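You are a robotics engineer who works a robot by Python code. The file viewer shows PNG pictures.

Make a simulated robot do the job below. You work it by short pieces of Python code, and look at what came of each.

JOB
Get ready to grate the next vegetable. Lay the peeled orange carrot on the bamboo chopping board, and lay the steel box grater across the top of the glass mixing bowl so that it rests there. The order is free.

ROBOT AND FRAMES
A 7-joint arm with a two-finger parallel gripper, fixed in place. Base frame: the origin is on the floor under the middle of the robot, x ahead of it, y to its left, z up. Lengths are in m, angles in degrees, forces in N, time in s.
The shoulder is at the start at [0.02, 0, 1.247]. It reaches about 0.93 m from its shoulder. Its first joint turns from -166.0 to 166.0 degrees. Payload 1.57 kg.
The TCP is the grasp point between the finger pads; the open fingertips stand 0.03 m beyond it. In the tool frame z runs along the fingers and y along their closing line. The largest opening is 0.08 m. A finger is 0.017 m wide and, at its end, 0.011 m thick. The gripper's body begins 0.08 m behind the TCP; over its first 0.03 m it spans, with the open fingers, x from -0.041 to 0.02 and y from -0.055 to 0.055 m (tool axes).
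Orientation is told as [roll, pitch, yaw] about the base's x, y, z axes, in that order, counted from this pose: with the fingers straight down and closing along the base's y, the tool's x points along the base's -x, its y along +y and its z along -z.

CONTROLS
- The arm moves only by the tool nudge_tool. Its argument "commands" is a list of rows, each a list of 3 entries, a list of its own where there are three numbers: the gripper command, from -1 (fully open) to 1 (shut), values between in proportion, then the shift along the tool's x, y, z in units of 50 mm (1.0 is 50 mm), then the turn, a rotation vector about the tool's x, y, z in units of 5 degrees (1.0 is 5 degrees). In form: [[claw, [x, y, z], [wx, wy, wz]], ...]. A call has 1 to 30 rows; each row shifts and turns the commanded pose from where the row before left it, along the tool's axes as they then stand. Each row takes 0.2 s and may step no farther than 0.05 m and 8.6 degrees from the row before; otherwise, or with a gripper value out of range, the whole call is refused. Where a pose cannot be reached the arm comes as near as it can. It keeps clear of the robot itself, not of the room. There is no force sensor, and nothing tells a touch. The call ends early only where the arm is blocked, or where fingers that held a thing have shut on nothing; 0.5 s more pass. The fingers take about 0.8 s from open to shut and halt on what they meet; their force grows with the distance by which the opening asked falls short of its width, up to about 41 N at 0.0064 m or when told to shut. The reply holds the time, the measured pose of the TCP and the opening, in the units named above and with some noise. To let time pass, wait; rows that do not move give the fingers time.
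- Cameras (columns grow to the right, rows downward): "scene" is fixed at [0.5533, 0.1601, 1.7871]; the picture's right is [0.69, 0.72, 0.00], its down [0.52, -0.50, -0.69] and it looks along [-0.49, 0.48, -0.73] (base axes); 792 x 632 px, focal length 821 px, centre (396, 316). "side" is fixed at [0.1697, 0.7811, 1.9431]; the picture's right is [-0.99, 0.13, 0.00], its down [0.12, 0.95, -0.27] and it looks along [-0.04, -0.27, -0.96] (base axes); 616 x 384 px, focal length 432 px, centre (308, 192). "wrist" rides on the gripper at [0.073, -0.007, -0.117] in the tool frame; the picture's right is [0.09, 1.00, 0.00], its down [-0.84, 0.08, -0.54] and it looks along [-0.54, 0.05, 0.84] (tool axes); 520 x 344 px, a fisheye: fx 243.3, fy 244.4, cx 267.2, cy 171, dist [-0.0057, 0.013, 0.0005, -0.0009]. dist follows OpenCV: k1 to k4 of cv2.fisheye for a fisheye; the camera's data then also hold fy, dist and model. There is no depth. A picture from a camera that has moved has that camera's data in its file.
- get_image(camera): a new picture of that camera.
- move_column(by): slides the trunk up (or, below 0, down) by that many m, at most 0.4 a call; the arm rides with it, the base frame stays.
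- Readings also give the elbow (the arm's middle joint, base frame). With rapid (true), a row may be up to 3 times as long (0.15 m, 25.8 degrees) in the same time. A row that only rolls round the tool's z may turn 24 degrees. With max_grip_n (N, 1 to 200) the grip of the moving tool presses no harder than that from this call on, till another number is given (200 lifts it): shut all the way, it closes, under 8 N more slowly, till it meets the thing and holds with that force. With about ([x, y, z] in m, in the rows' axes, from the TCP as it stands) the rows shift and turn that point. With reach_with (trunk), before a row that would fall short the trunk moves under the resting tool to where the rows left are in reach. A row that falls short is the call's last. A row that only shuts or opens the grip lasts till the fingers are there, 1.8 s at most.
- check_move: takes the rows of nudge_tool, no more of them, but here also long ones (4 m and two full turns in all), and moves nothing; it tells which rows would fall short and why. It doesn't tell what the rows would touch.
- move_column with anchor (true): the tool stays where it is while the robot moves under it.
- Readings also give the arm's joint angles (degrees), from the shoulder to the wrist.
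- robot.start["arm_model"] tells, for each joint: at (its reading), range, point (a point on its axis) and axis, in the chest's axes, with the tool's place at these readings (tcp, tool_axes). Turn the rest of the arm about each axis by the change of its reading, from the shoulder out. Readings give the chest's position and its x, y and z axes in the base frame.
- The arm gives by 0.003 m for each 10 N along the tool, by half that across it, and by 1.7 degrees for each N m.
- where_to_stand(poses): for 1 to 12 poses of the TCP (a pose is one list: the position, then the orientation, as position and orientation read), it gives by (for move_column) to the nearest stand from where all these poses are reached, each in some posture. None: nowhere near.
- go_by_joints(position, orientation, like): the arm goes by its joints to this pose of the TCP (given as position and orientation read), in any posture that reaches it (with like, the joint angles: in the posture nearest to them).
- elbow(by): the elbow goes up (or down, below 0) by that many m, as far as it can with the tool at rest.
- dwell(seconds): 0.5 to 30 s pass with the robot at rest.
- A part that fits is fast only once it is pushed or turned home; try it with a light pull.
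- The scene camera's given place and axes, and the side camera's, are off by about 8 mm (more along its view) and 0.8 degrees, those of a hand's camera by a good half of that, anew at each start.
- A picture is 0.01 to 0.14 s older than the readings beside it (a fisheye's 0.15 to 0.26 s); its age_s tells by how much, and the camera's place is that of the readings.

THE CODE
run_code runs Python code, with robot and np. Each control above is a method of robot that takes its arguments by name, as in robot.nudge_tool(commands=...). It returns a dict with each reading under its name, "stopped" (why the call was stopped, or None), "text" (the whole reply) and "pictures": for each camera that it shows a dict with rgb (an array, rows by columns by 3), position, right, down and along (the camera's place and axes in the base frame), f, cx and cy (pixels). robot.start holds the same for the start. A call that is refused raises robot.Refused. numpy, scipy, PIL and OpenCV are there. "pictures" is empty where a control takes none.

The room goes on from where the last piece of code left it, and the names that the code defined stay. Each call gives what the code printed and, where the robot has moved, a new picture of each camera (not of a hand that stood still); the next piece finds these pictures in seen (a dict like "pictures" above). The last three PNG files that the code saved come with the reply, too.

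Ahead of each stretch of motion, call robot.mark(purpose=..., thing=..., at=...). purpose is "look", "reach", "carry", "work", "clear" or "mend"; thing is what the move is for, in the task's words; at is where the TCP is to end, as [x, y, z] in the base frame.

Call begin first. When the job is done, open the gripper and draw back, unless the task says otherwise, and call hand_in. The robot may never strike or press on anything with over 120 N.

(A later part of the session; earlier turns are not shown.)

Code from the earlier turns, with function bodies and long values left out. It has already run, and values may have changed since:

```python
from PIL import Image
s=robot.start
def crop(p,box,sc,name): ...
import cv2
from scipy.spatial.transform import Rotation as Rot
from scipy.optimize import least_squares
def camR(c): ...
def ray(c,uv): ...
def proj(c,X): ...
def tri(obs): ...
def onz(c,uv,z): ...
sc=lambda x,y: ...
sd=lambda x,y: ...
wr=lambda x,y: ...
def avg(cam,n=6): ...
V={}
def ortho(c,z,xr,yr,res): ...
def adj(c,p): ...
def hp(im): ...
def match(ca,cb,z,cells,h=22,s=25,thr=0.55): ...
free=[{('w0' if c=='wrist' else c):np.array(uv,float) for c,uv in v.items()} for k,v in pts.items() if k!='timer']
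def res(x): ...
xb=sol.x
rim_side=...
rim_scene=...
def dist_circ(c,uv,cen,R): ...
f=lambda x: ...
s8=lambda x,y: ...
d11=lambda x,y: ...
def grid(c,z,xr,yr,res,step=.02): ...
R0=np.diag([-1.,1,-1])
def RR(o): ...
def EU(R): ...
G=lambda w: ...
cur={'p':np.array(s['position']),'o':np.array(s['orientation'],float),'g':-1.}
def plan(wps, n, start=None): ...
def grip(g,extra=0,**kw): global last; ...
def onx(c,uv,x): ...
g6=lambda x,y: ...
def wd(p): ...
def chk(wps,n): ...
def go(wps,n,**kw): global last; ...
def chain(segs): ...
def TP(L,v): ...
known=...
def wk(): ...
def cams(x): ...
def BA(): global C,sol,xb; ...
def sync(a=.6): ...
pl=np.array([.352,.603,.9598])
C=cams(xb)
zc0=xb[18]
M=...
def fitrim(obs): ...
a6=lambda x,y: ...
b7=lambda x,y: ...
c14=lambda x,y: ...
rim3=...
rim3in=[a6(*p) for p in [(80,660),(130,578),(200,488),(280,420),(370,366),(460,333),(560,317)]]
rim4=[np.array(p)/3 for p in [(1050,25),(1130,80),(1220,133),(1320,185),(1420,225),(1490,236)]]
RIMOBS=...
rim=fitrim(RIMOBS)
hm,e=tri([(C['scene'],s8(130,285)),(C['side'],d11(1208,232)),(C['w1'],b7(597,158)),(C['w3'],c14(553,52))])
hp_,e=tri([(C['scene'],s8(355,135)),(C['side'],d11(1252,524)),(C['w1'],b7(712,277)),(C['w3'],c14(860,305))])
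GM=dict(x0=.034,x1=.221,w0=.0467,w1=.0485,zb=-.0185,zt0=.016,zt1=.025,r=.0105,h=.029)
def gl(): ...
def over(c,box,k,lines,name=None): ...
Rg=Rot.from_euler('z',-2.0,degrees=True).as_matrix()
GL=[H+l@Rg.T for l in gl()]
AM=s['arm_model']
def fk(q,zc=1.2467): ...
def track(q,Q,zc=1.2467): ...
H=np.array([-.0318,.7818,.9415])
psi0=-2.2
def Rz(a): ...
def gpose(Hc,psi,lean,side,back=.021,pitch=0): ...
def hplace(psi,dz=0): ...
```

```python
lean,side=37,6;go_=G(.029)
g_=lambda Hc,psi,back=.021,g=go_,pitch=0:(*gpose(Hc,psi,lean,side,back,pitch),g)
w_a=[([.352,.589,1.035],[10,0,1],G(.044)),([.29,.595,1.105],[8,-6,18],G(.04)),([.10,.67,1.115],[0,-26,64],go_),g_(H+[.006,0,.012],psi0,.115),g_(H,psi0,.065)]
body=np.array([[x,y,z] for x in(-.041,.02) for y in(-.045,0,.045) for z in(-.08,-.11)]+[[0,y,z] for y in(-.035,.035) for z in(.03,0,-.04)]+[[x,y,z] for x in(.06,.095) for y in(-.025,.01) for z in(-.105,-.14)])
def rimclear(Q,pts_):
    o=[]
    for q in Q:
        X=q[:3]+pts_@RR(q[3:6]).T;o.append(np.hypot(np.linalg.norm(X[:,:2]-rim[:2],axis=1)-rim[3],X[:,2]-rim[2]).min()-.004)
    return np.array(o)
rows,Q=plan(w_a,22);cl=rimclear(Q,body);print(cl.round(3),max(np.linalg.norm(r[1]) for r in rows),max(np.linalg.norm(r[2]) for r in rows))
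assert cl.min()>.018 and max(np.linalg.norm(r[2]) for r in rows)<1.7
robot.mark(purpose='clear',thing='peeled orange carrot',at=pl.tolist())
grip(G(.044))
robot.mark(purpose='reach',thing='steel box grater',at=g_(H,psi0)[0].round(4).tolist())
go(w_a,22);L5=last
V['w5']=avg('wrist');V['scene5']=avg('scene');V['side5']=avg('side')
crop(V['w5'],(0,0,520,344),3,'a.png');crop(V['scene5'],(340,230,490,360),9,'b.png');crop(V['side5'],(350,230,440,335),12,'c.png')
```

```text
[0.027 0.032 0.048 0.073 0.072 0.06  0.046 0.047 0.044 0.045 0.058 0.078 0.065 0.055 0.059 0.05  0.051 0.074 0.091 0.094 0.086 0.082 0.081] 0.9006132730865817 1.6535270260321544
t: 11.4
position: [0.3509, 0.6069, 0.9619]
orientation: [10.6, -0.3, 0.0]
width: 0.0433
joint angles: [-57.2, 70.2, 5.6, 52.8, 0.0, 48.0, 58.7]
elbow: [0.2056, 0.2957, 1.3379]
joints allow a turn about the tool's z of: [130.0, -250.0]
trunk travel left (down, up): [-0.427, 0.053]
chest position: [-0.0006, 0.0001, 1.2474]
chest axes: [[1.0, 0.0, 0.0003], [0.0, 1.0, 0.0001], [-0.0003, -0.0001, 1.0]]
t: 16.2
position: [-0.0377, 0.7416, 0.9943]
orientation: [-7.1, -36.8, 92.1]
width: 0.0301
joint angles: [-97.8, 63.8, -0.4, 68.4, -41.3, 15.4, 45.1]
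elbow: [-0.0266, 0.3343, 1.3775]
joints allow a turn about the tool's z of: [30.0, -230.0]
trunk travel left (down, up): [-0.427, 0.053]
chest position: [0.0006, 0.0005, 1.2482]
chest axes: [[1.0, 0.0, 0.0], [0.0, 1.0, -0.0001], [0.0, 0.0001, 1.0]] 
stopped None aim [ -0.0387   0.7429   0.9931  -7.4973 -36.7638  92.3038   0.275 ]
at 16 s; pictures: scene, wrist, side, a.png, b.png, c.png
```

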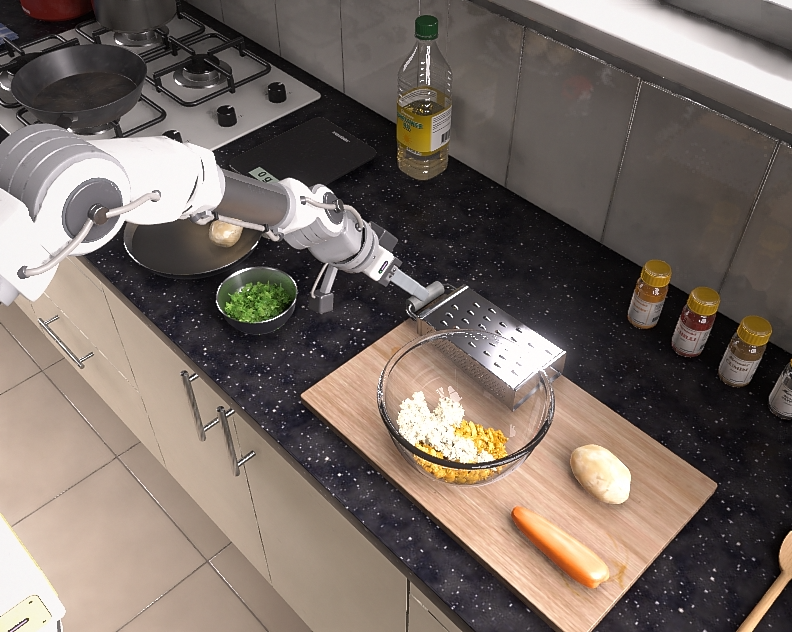

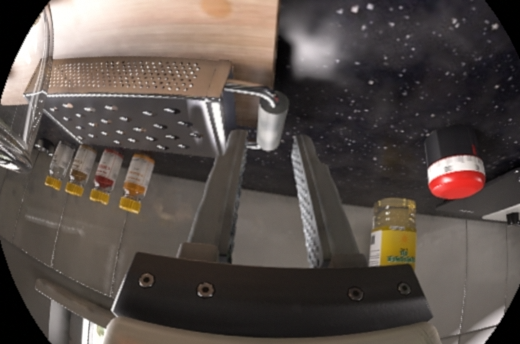

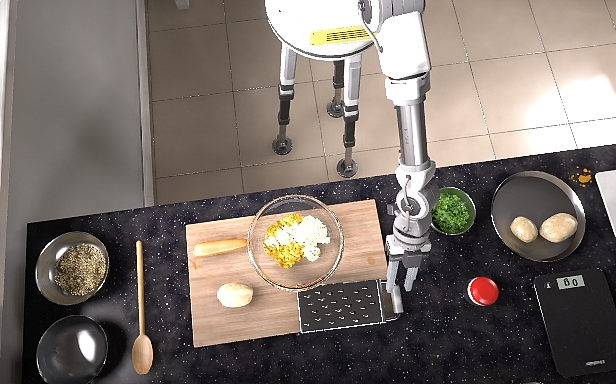

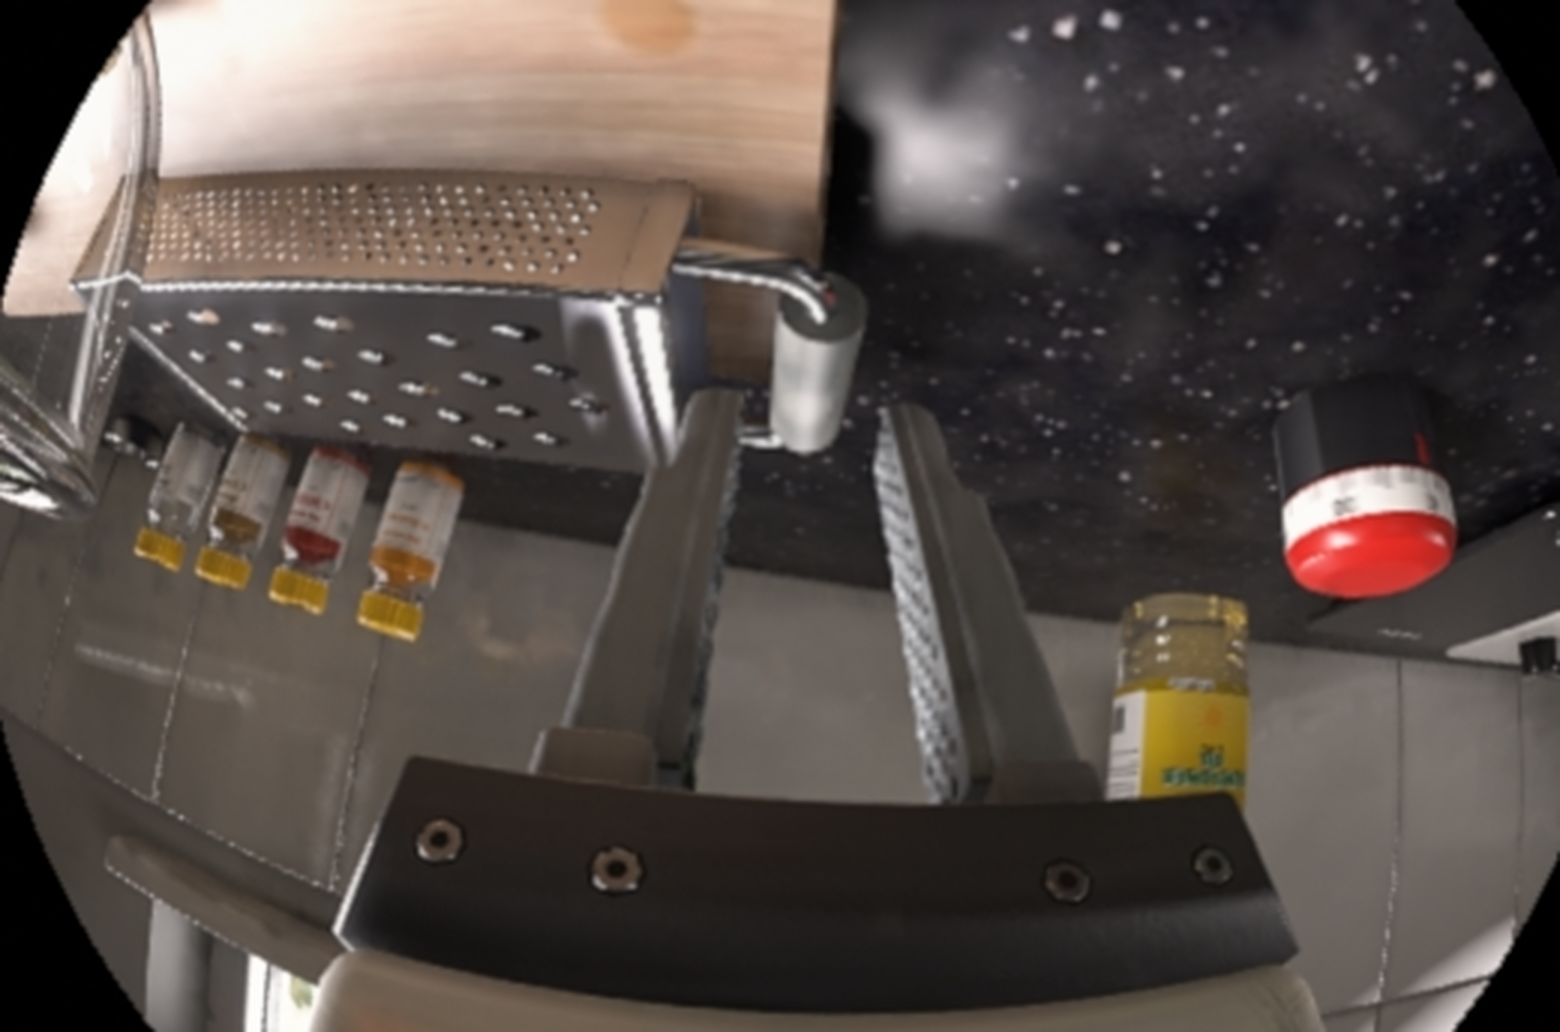

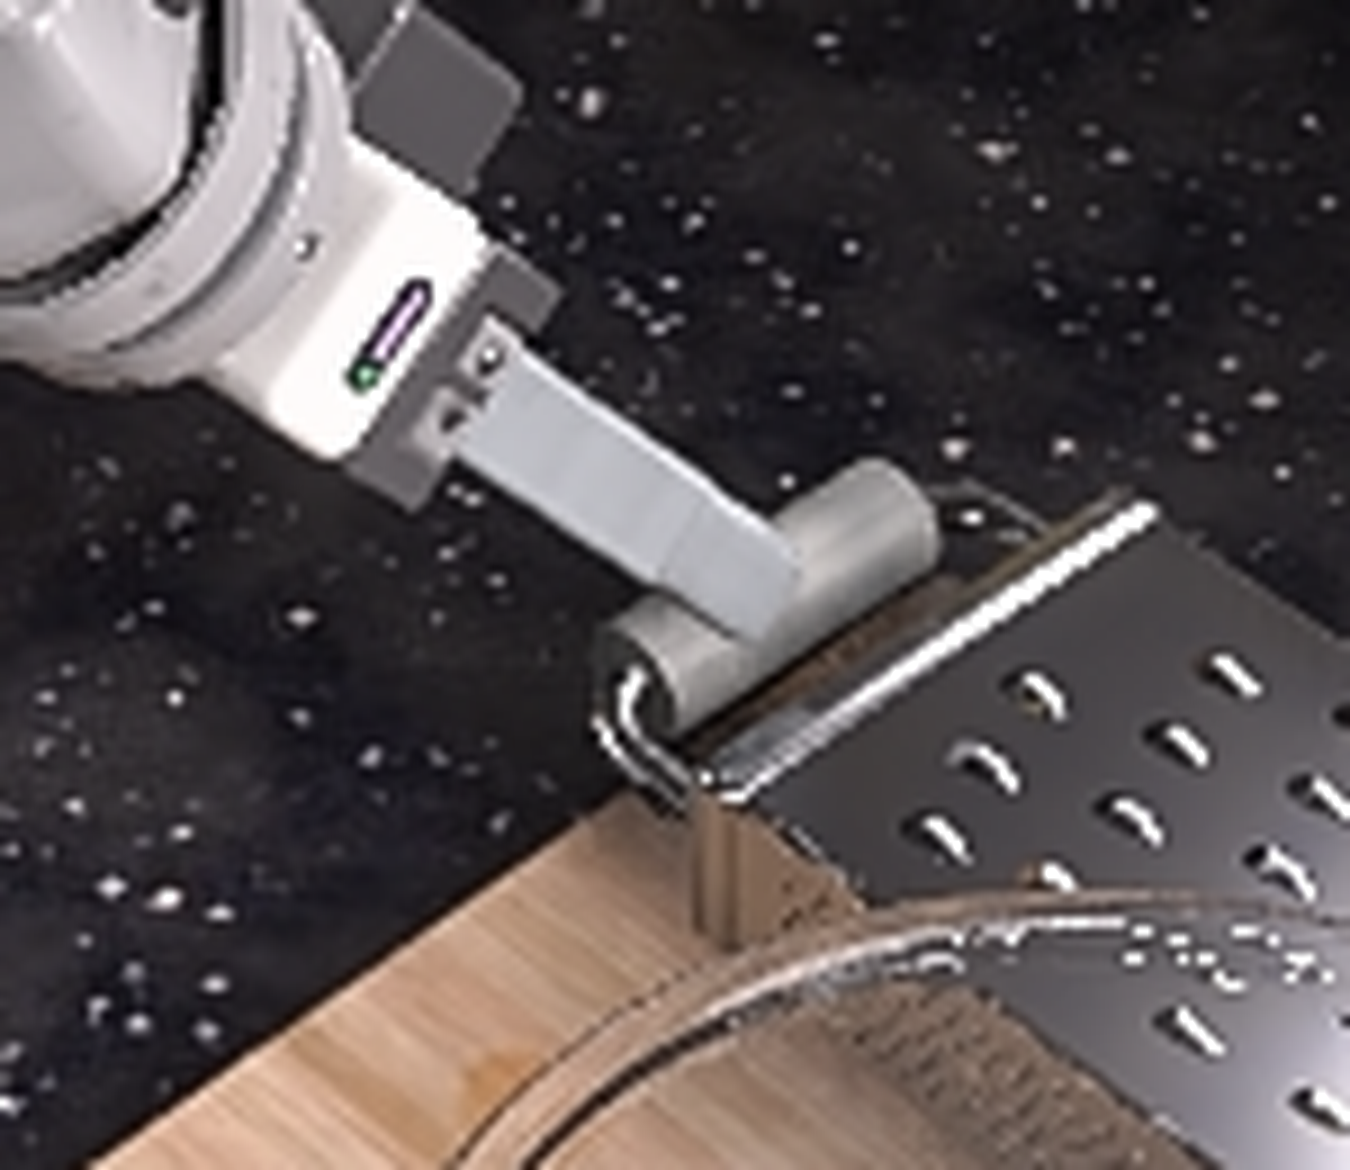

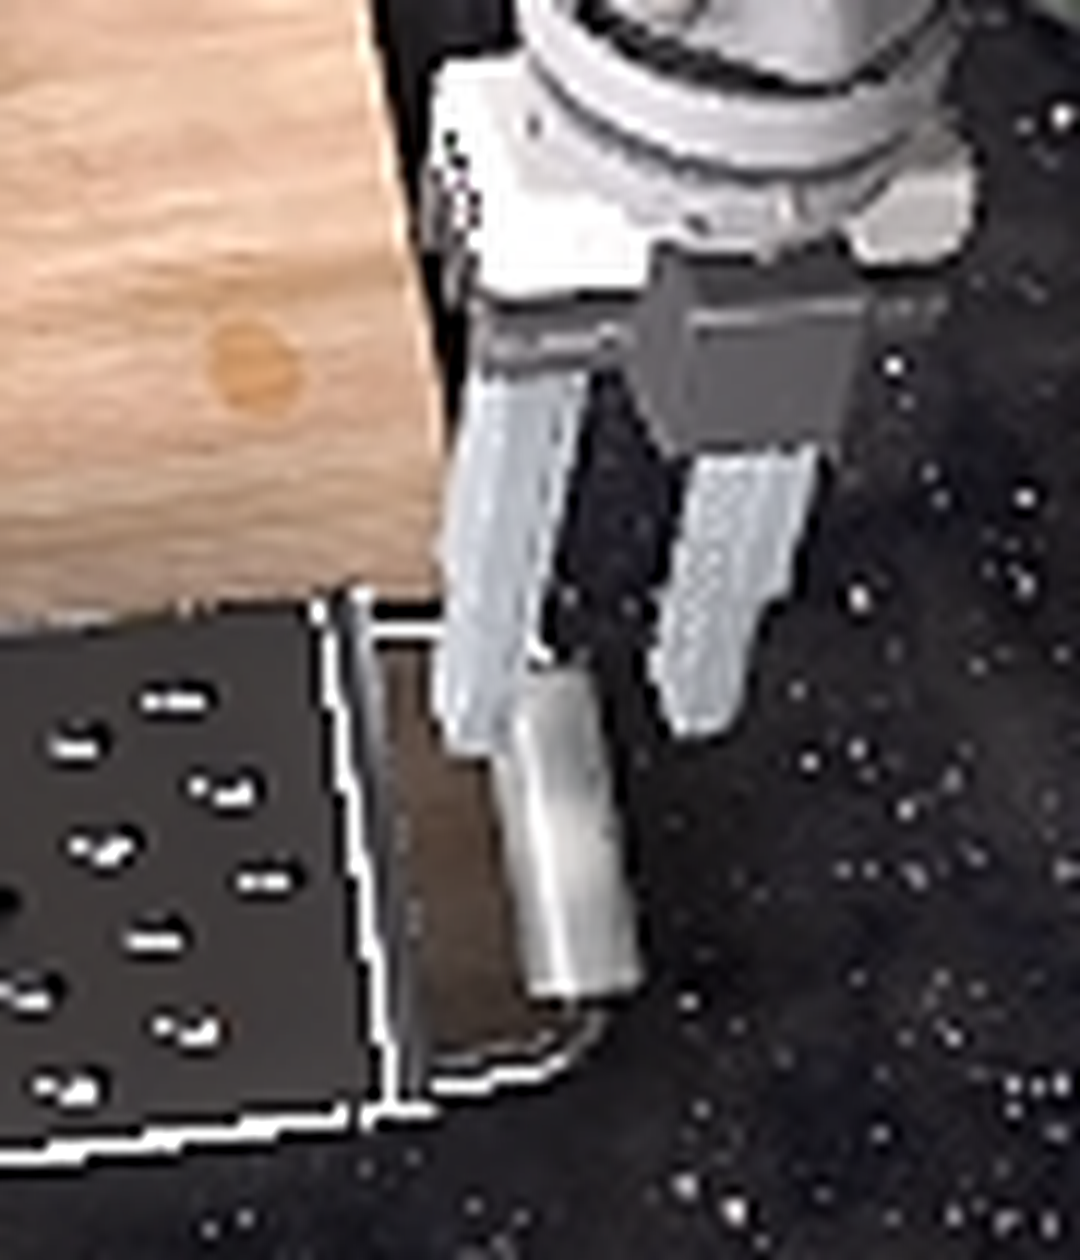

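```python
C=cams(xb)
M+=[('scene','w5',match(C['scene'],C['w5'],xb[18],[(u,v) for u in range(430,540,25) for v in range(180,400,25)],h=15,s=8))];print(len(M[-1][2]))
free[-1]['w5']=np.array([696,183])/3
free.append({'scene':s8(130,285),'side':d11(1208,232),'w1':b7(597,158),'w3':c14(553,52),'w5':np.array([821,306])/3})
known+=[('w5',TP(L5,[.0085,0,.03]),np.array([(744+885)/2,(391+404)/2])/3,1.),('side',TP(L5,[-.0085,0,.03]),np.array([350+(478+702)/24,230+(757+738)/24]),.5),('scene',TP(L5,[0,-.026,.03]),np.array([340+783/9,230+608/9]),1.)]
BA()
Rg=Rz(psi0);GL=[H+l@Rg.T for l in gl()]
def fing(p,R,w):
    L=[]
    for sg in(-1,1):
        for x in(-.0085,.0085): L.append(p+np.array([[x,sg*w/2,-.03],[x,sg*w/2,.03],[x,sg*(w/2+.011),.03],[x,sg*(w/2+.011),.005],[x,sg*(w/2+.015),.005],[x,sg*(w/2+.015),-.03]])@R.T)
    return L
over(C['w5'],(180,40,350,200),8,[(GL,(0,255,0)),(fing(np.array(L5['position']),RR(L5['orientation']),.030),(255,0,0)),(fing(g_(H,psi0)[0],RR(g_(H,psi0)[1]),.030),(0,200,255))],'a.png');
```

```text
30
[-0.0033 -0.0018 -0.0004  0.0079  0.002  -0.0003 -0.0022  0.0027 -0.0013  0.0003  0.005   0.0092 -0.0013  0.0009 -0.0012  0.0056 -0.0014 -0.0004  0.908
 -0.0014  0.0005  0.001   0.      0.0009  0.0013  0.0004  0.     -0.0003  0.001   0.0026 -0.0016  0.0008 -0.0007  0.003  -0.0008 -0.0039  0.0013 -0.0009
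 -0.001  -0.0003  0.0043 -0.0019 -0.0034  0.0006  0.0047 -0.0006 -0.0006 -0.0005  0.0007 -0.0003 -0.     -0.0001 -0.0009  0.0012  0.0001] z sd 0.0009 0.25478784866891147
scene [ 0.5 -0.2]; scene [0.2 1.5]; side [ 0.4 -1.6]; w0 [1.1 0.9]; w0 [-2.8  0.2]; scene [ 1.4 -2.9]; scene [ 1.1 -0. ]; side [0.5 0.5]; w1 [1.1 0.3]; w1 [-2.1 -0. ]; w5 [-1.2 -0.2]; side [ 0.5 -0.5]; scene [-0.5 -0.9]; [-0.0288  0.5408  0.9238] [[-1.2, 0.7], [-0.1, -0.0], [0.5, -0.1], [1.2, 0.9]]
[0.4306 0.8201 0.9261] [[0.7, -1.1], [0.1, -0.3], [-0.0, -0.4], [-0.7, 0.4]]
[0.0015 0.7334 0.9566] [[0.3, -0.5], [-0.1, -0.0], [-0.3, -0.2]]
[0.0055 0.8276 0.9574] [[-0.6, -0.2], [0.9, 0.8], [-1.1, 0.8]]
[0.1888 0.8219 0.9676] [[-0.2, 0.2], [0.2, 0.2], [-0.1, 0.2]]
[0.0052 0.6861 0.9241] [[-0.3, 1.0], [0.5, 0.2], [-0.1, 0.0], [0.4, 0.9], [0.3, -0.2]]
[-0.1071  0.1552  0.015 ] [[-0.1, -0.1], [0.1, -0.0]]
[ 0.1811 -0.0027  0.012 ] [[-0.0, -0.1], [0.1, -0.0]]
[-0.1079 -0.1798 -0.0327] [[-0.1, -0.3], [0.3, -0.0]]
[0.4312 0.5406 0.9244] [[-0.0, -0.2], [0.6, -0.1]]
[0.     0.7332 0.9233] [[-0.0, -1.0], [-0.4, -0.2], [-0.5, 0.5], [-0.2, -0.1], [-0.2, -0.1]]
[-0.0333  0.7525  0.9413] [[-0.4, 0.0], [-0.2, 0.3], [0.2, 0.5], [-0.7, -0.5], [0.2, 1.0]]
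at 16 s; pictures: a.png
```

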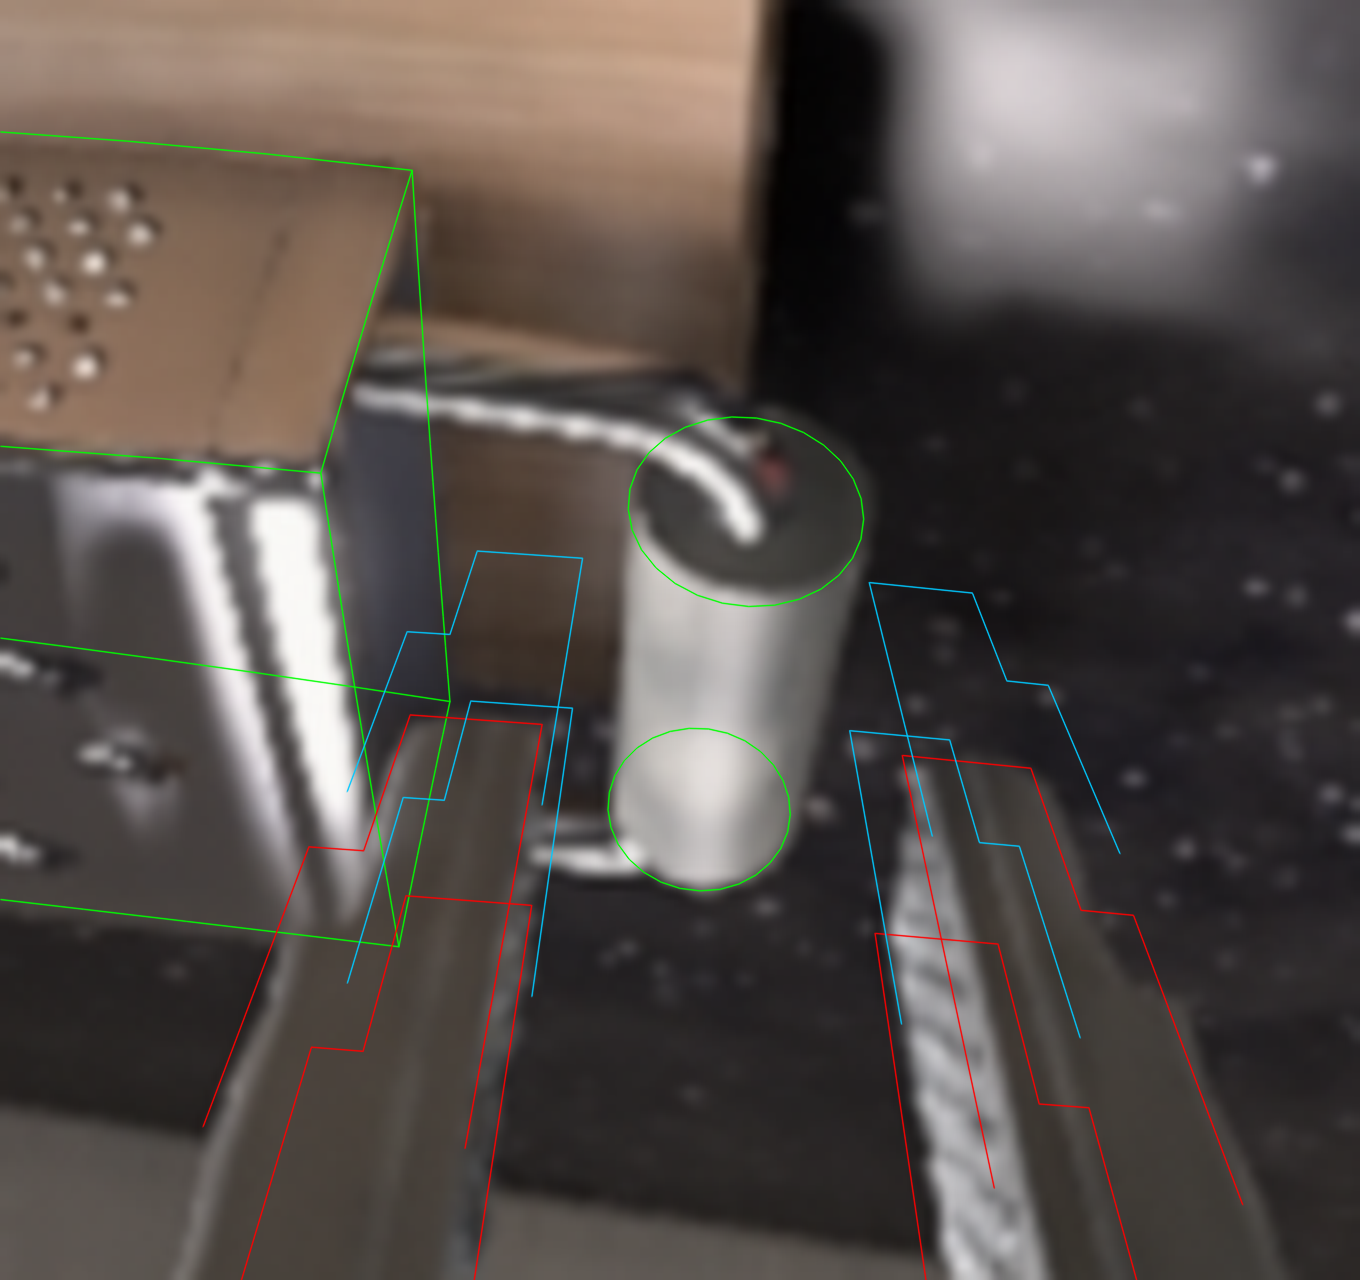

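```python
sync(.8)
H=np.array([-.0323,.7812,.9417]);BK=.0195
robot.mark(purpose='reach',thing='steel box grater',at=g_(H,psi0,BK)[0].round(4).tolist())
go([g_(H,psi0,BK)],5);Lpre=last
e=RR(cur['o']).T@(np.array(last['position'])-cur['p']);print(e)
assert abs(e[1])<.003
grip(1.,max_grip_n=200);L6=last
V['w6']=avg('wrist');V['scene6']=avg('scene');V['side6']=avg('side')
crop(V['w6'],(0,0,520,344),3,'a.png');crop(V['scene6'],(360,240,580,420),6,'b.png');crop(V['side6'],(280,230,440,345),8,'c.png')
```

```text
t: 17.6
position: [-0.0356, 0.7686, 0.9554]
orientation: [-7.5, -37.0, 92.3]
width: 0.0301
joint angles: [-96.0, 72.8, 2.3, 56.4, -40.8, 18.4, 41.6]
elbow: [-0.0175, 0.3532, 1.3186]
joints allow a turn about the tool's z of: [60.0, -230.0]
trunk travel left (down, up): [-0.427, 0.053]
chest position: [0.0005, 0.0003, 1.2482]
chest axes: [[1.0, 0.0, 0.0001], [0.0, 1.0, 0.0001], [-0.0001, -0.0001, 1.0]] 
stopped None aim [ -0.0344   0.7695   0.9572  -7.4973 -36.7638  92.3038   0.275 ]
[0.00177985 0.00136643 0.00073021]
t: 18.1
position: [-0.0357, 0.7687, 0.9553]
orientation: [-7.6, -37.0, 92.3]
width: 0.0201
joint angles: [-96.1, 72.8, 2.2, 56.4, -40.8, 18.4, 41.7]
elbow: [-0.0208, 0.3498, 1.3203]
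joints allow a turn about the tool's z of: [60.0, -230.0]
trunk travel left (down, up): [-0.427, 0.053]
chest position: [0.0006, 0.0004, 1.2482]
chest axes: [[1.0, 0.0, 0.0], [0.0, 1.0, 0.0], [0.0, 0.0, 1.0]]
at 18 s; pictures: scene, wrist, side, a.png, b.png, c.png
```

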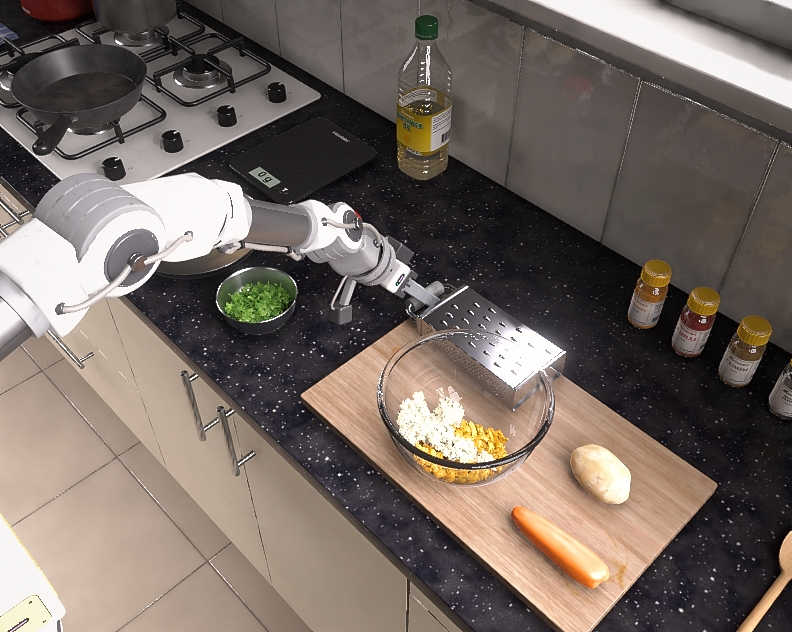

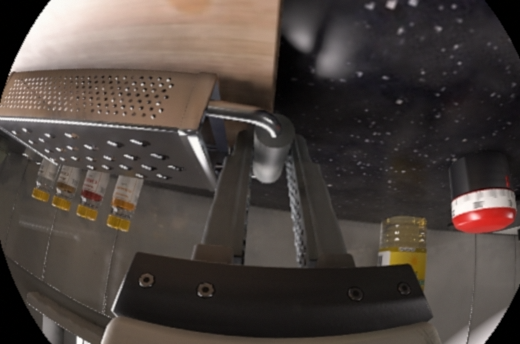

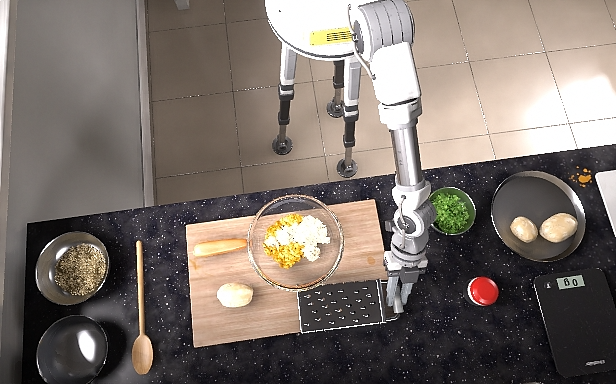

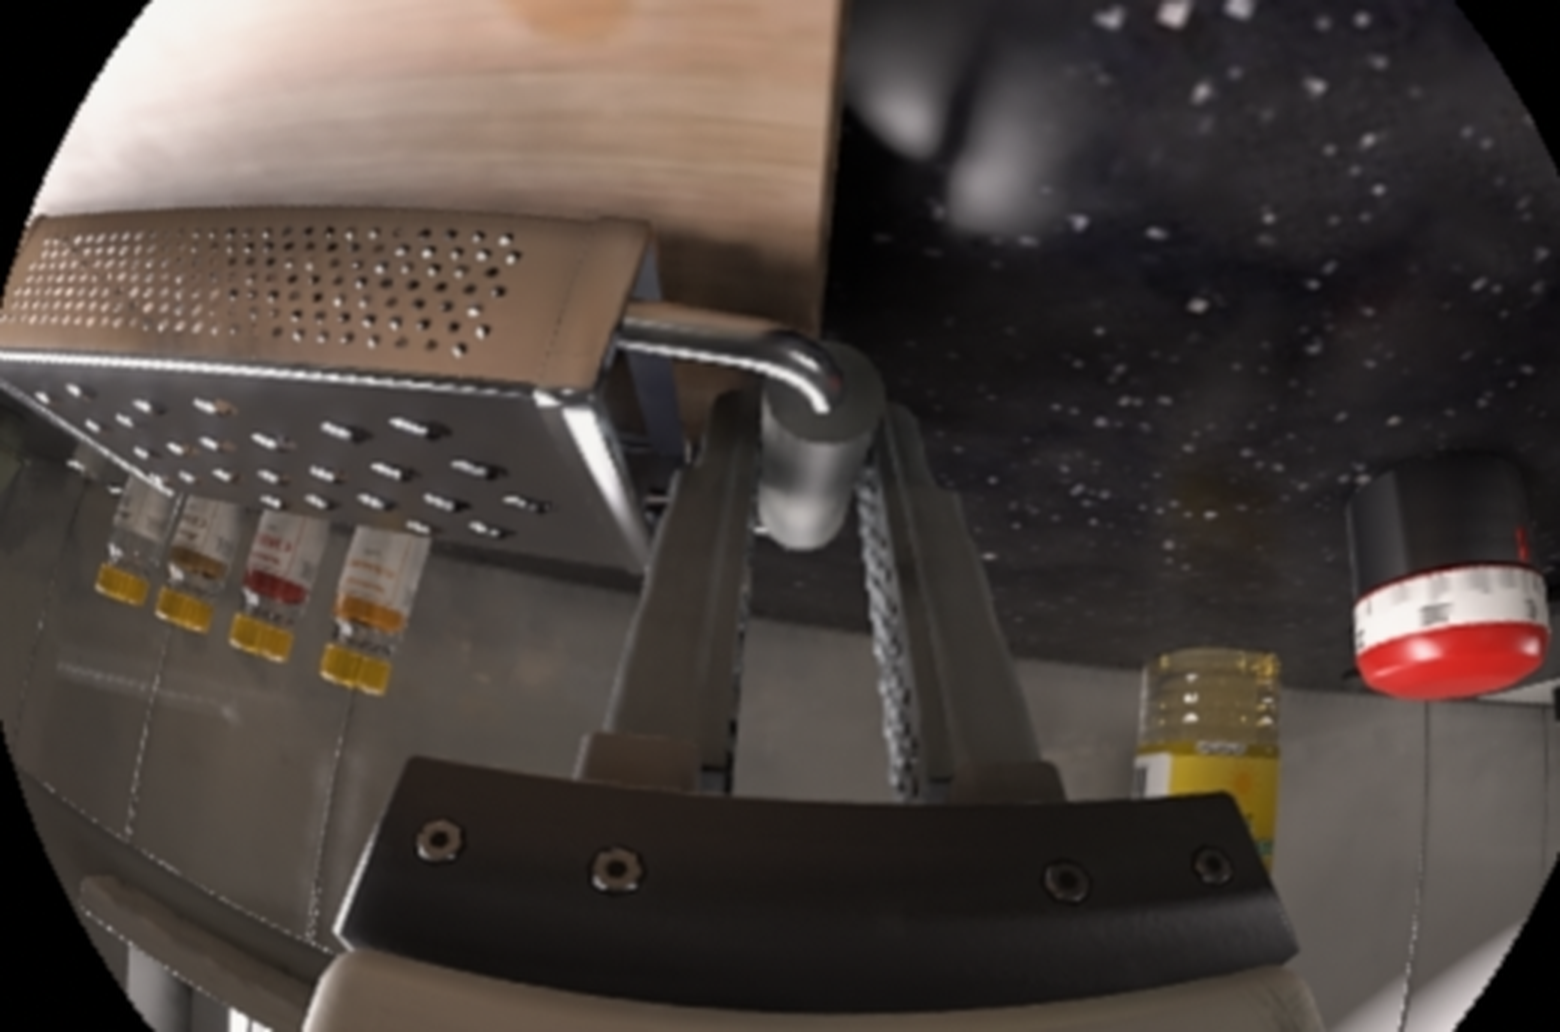

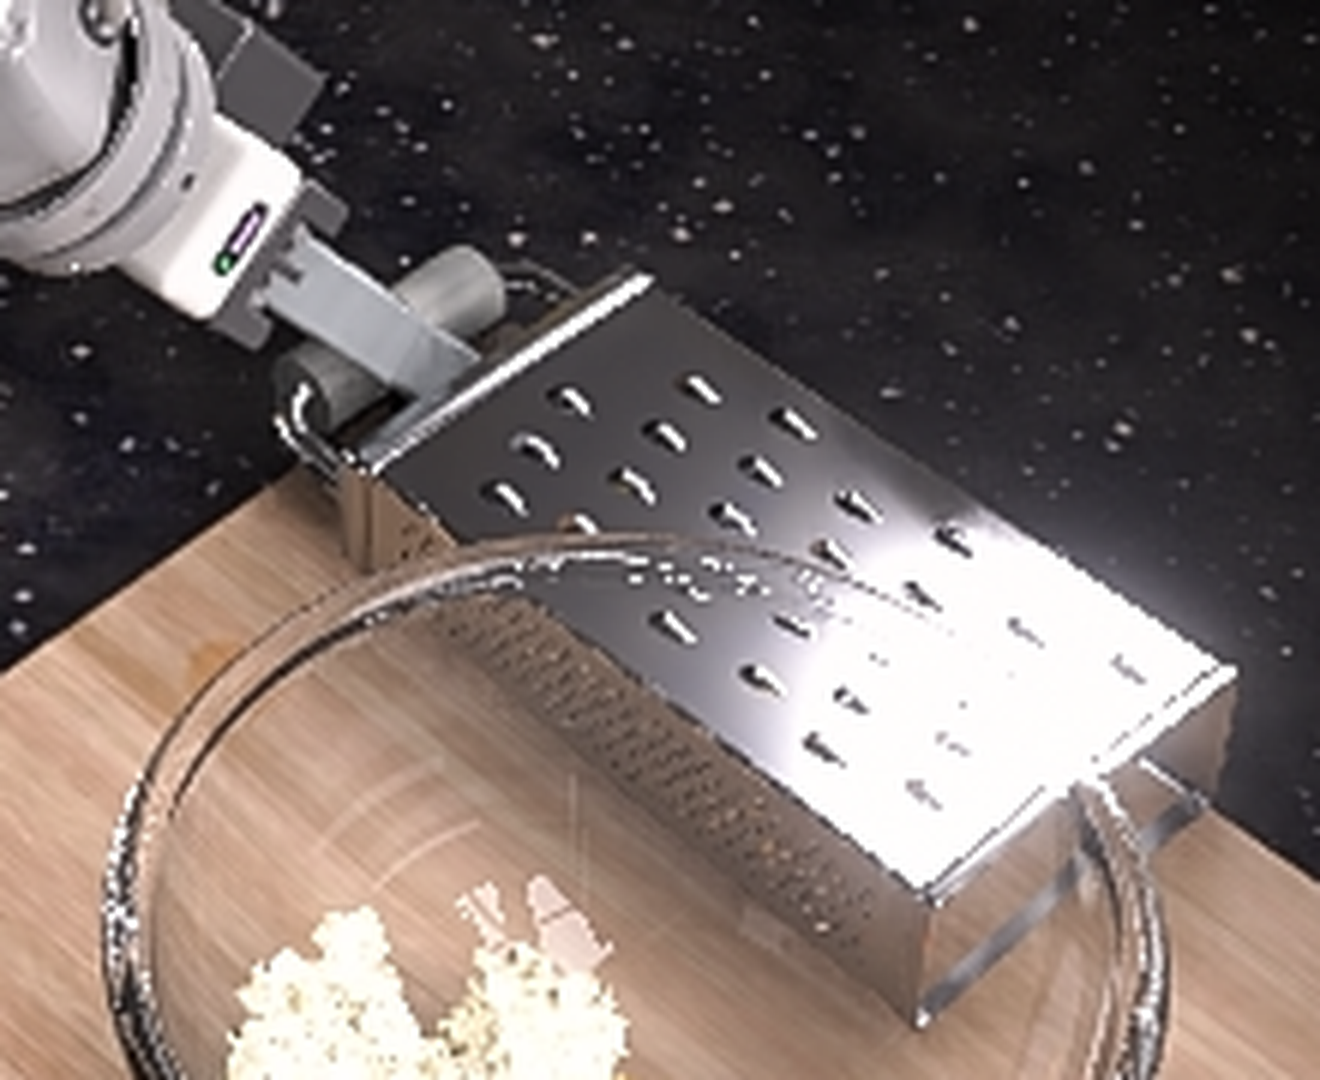

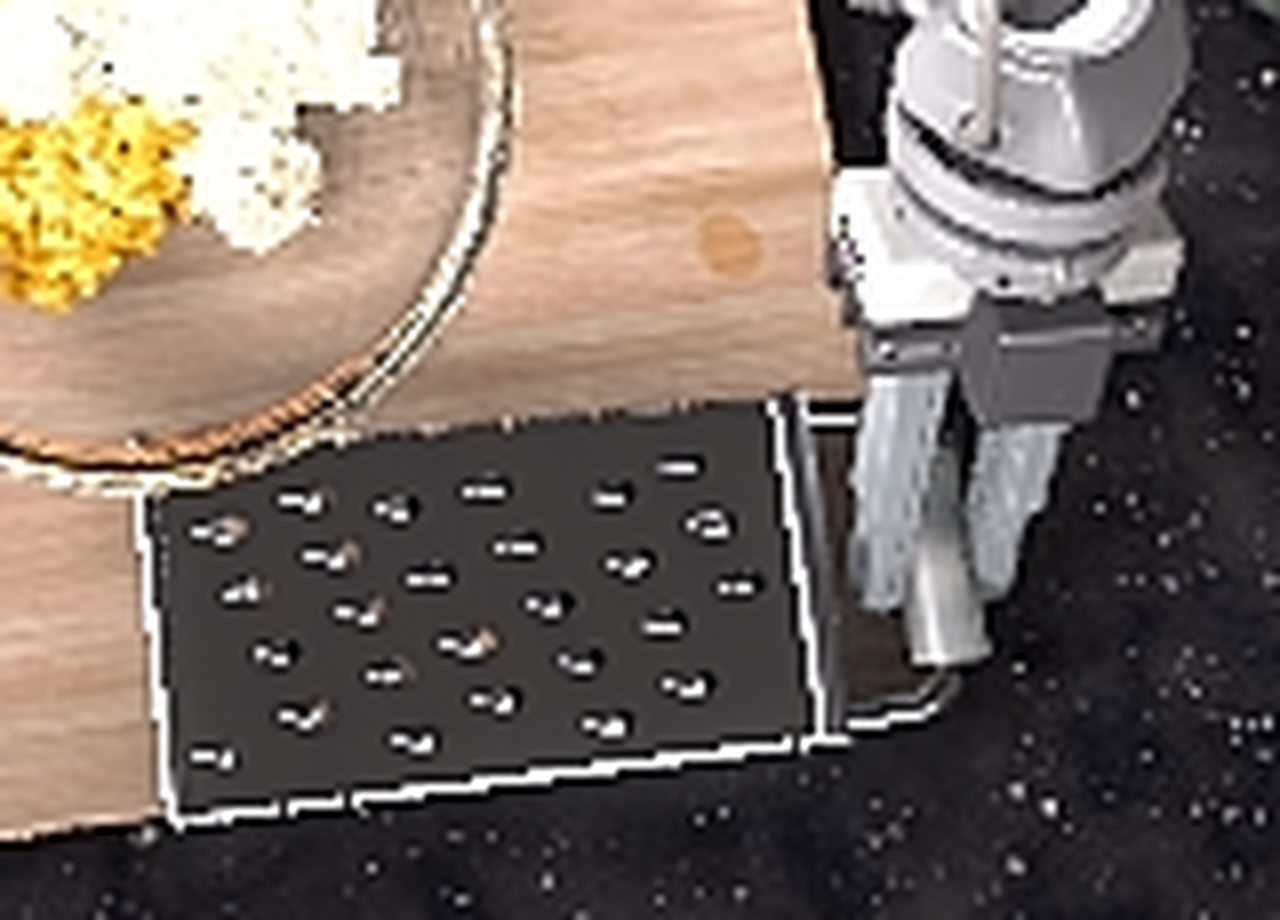

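```python
sync(.5)
rim=fitrim(RIMOBS)
psi1=-25
robot.mark(purpose='carry',thing='steel box grater',at=g_(hplace(psi1),psi1,BK)[0].round(4).tolist())
go([g_(H+[-.001,.003,.010],psi0+1,BK,1),g_(H+[-.002,.013,.04],psi0+4.5,BK,1)],6);L7=last
V['w7']=avg('wrist');V['scene7']=avg('scene');V['side7']=avg('side')
crop(V['w7'],(0,0,520,344),3,'a.png');crop(V['scene7'],(380,220,600,400),6,'b.png');crop(V['side7'],(280,240,440,355),8,'c.png')
```

```text
rim [0.1759 0.6348 1.0305 0.0999 0.0038] [ 0.4  0.1  2.3  1.9  1.8  1.1  0.2  0.3  0.7  0.4  1.5  1.8  0.8  0.2 -1.1  0.   0.6  0.9  1.2 -0.2 -1.2 -0.9 -0.9 -0.  -0.5  0.5 -0.1  0.2  1.2  1.2 -0.
  0.7 -1.1 -1.7 -1.7 -1.  -1.3 -0.6  0.3  1.9 -0.5 -1.2 -0.5  1.2  0.8 -0.7  0.4  1.8 -0.4 -1.7 -2.5 -0.   0.   0.5  0.2 -0.2 -0.6 -0.8  0.3  0.3 -0.  -0.4
 -0.3 -0.1]
t: 19.8
position: [-0.0351, 0.7848, 0.9955]
orientation: [-7.2, -36.7, 96.6]
width: 0.0201
joint angles: [-91.2, 71.1, 11.1, 53.2, -39.9, 23.2, 29.6]
elbow: [0.0044, 0.3508, 1.3333]
joints allow a turn about the tool's z of: [120.0, -210.0]
trunk travel left (down, up): [-0.427, 0.053]
chest position: [0.0006, 0.0006, 1.2482]
chest axes: [[1.0, 0.0, 0.0], [0.0, 1.0, -0.0002], [0.0, 0.0002, 1.0]] 
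stopped None aim [ -0.0355   0.7824   0.9972  -7.4973 -36.7638  96.8038   1.    ]
at 20 s; pictures: scene, wrist, side, a.png, b.png, c.png
```

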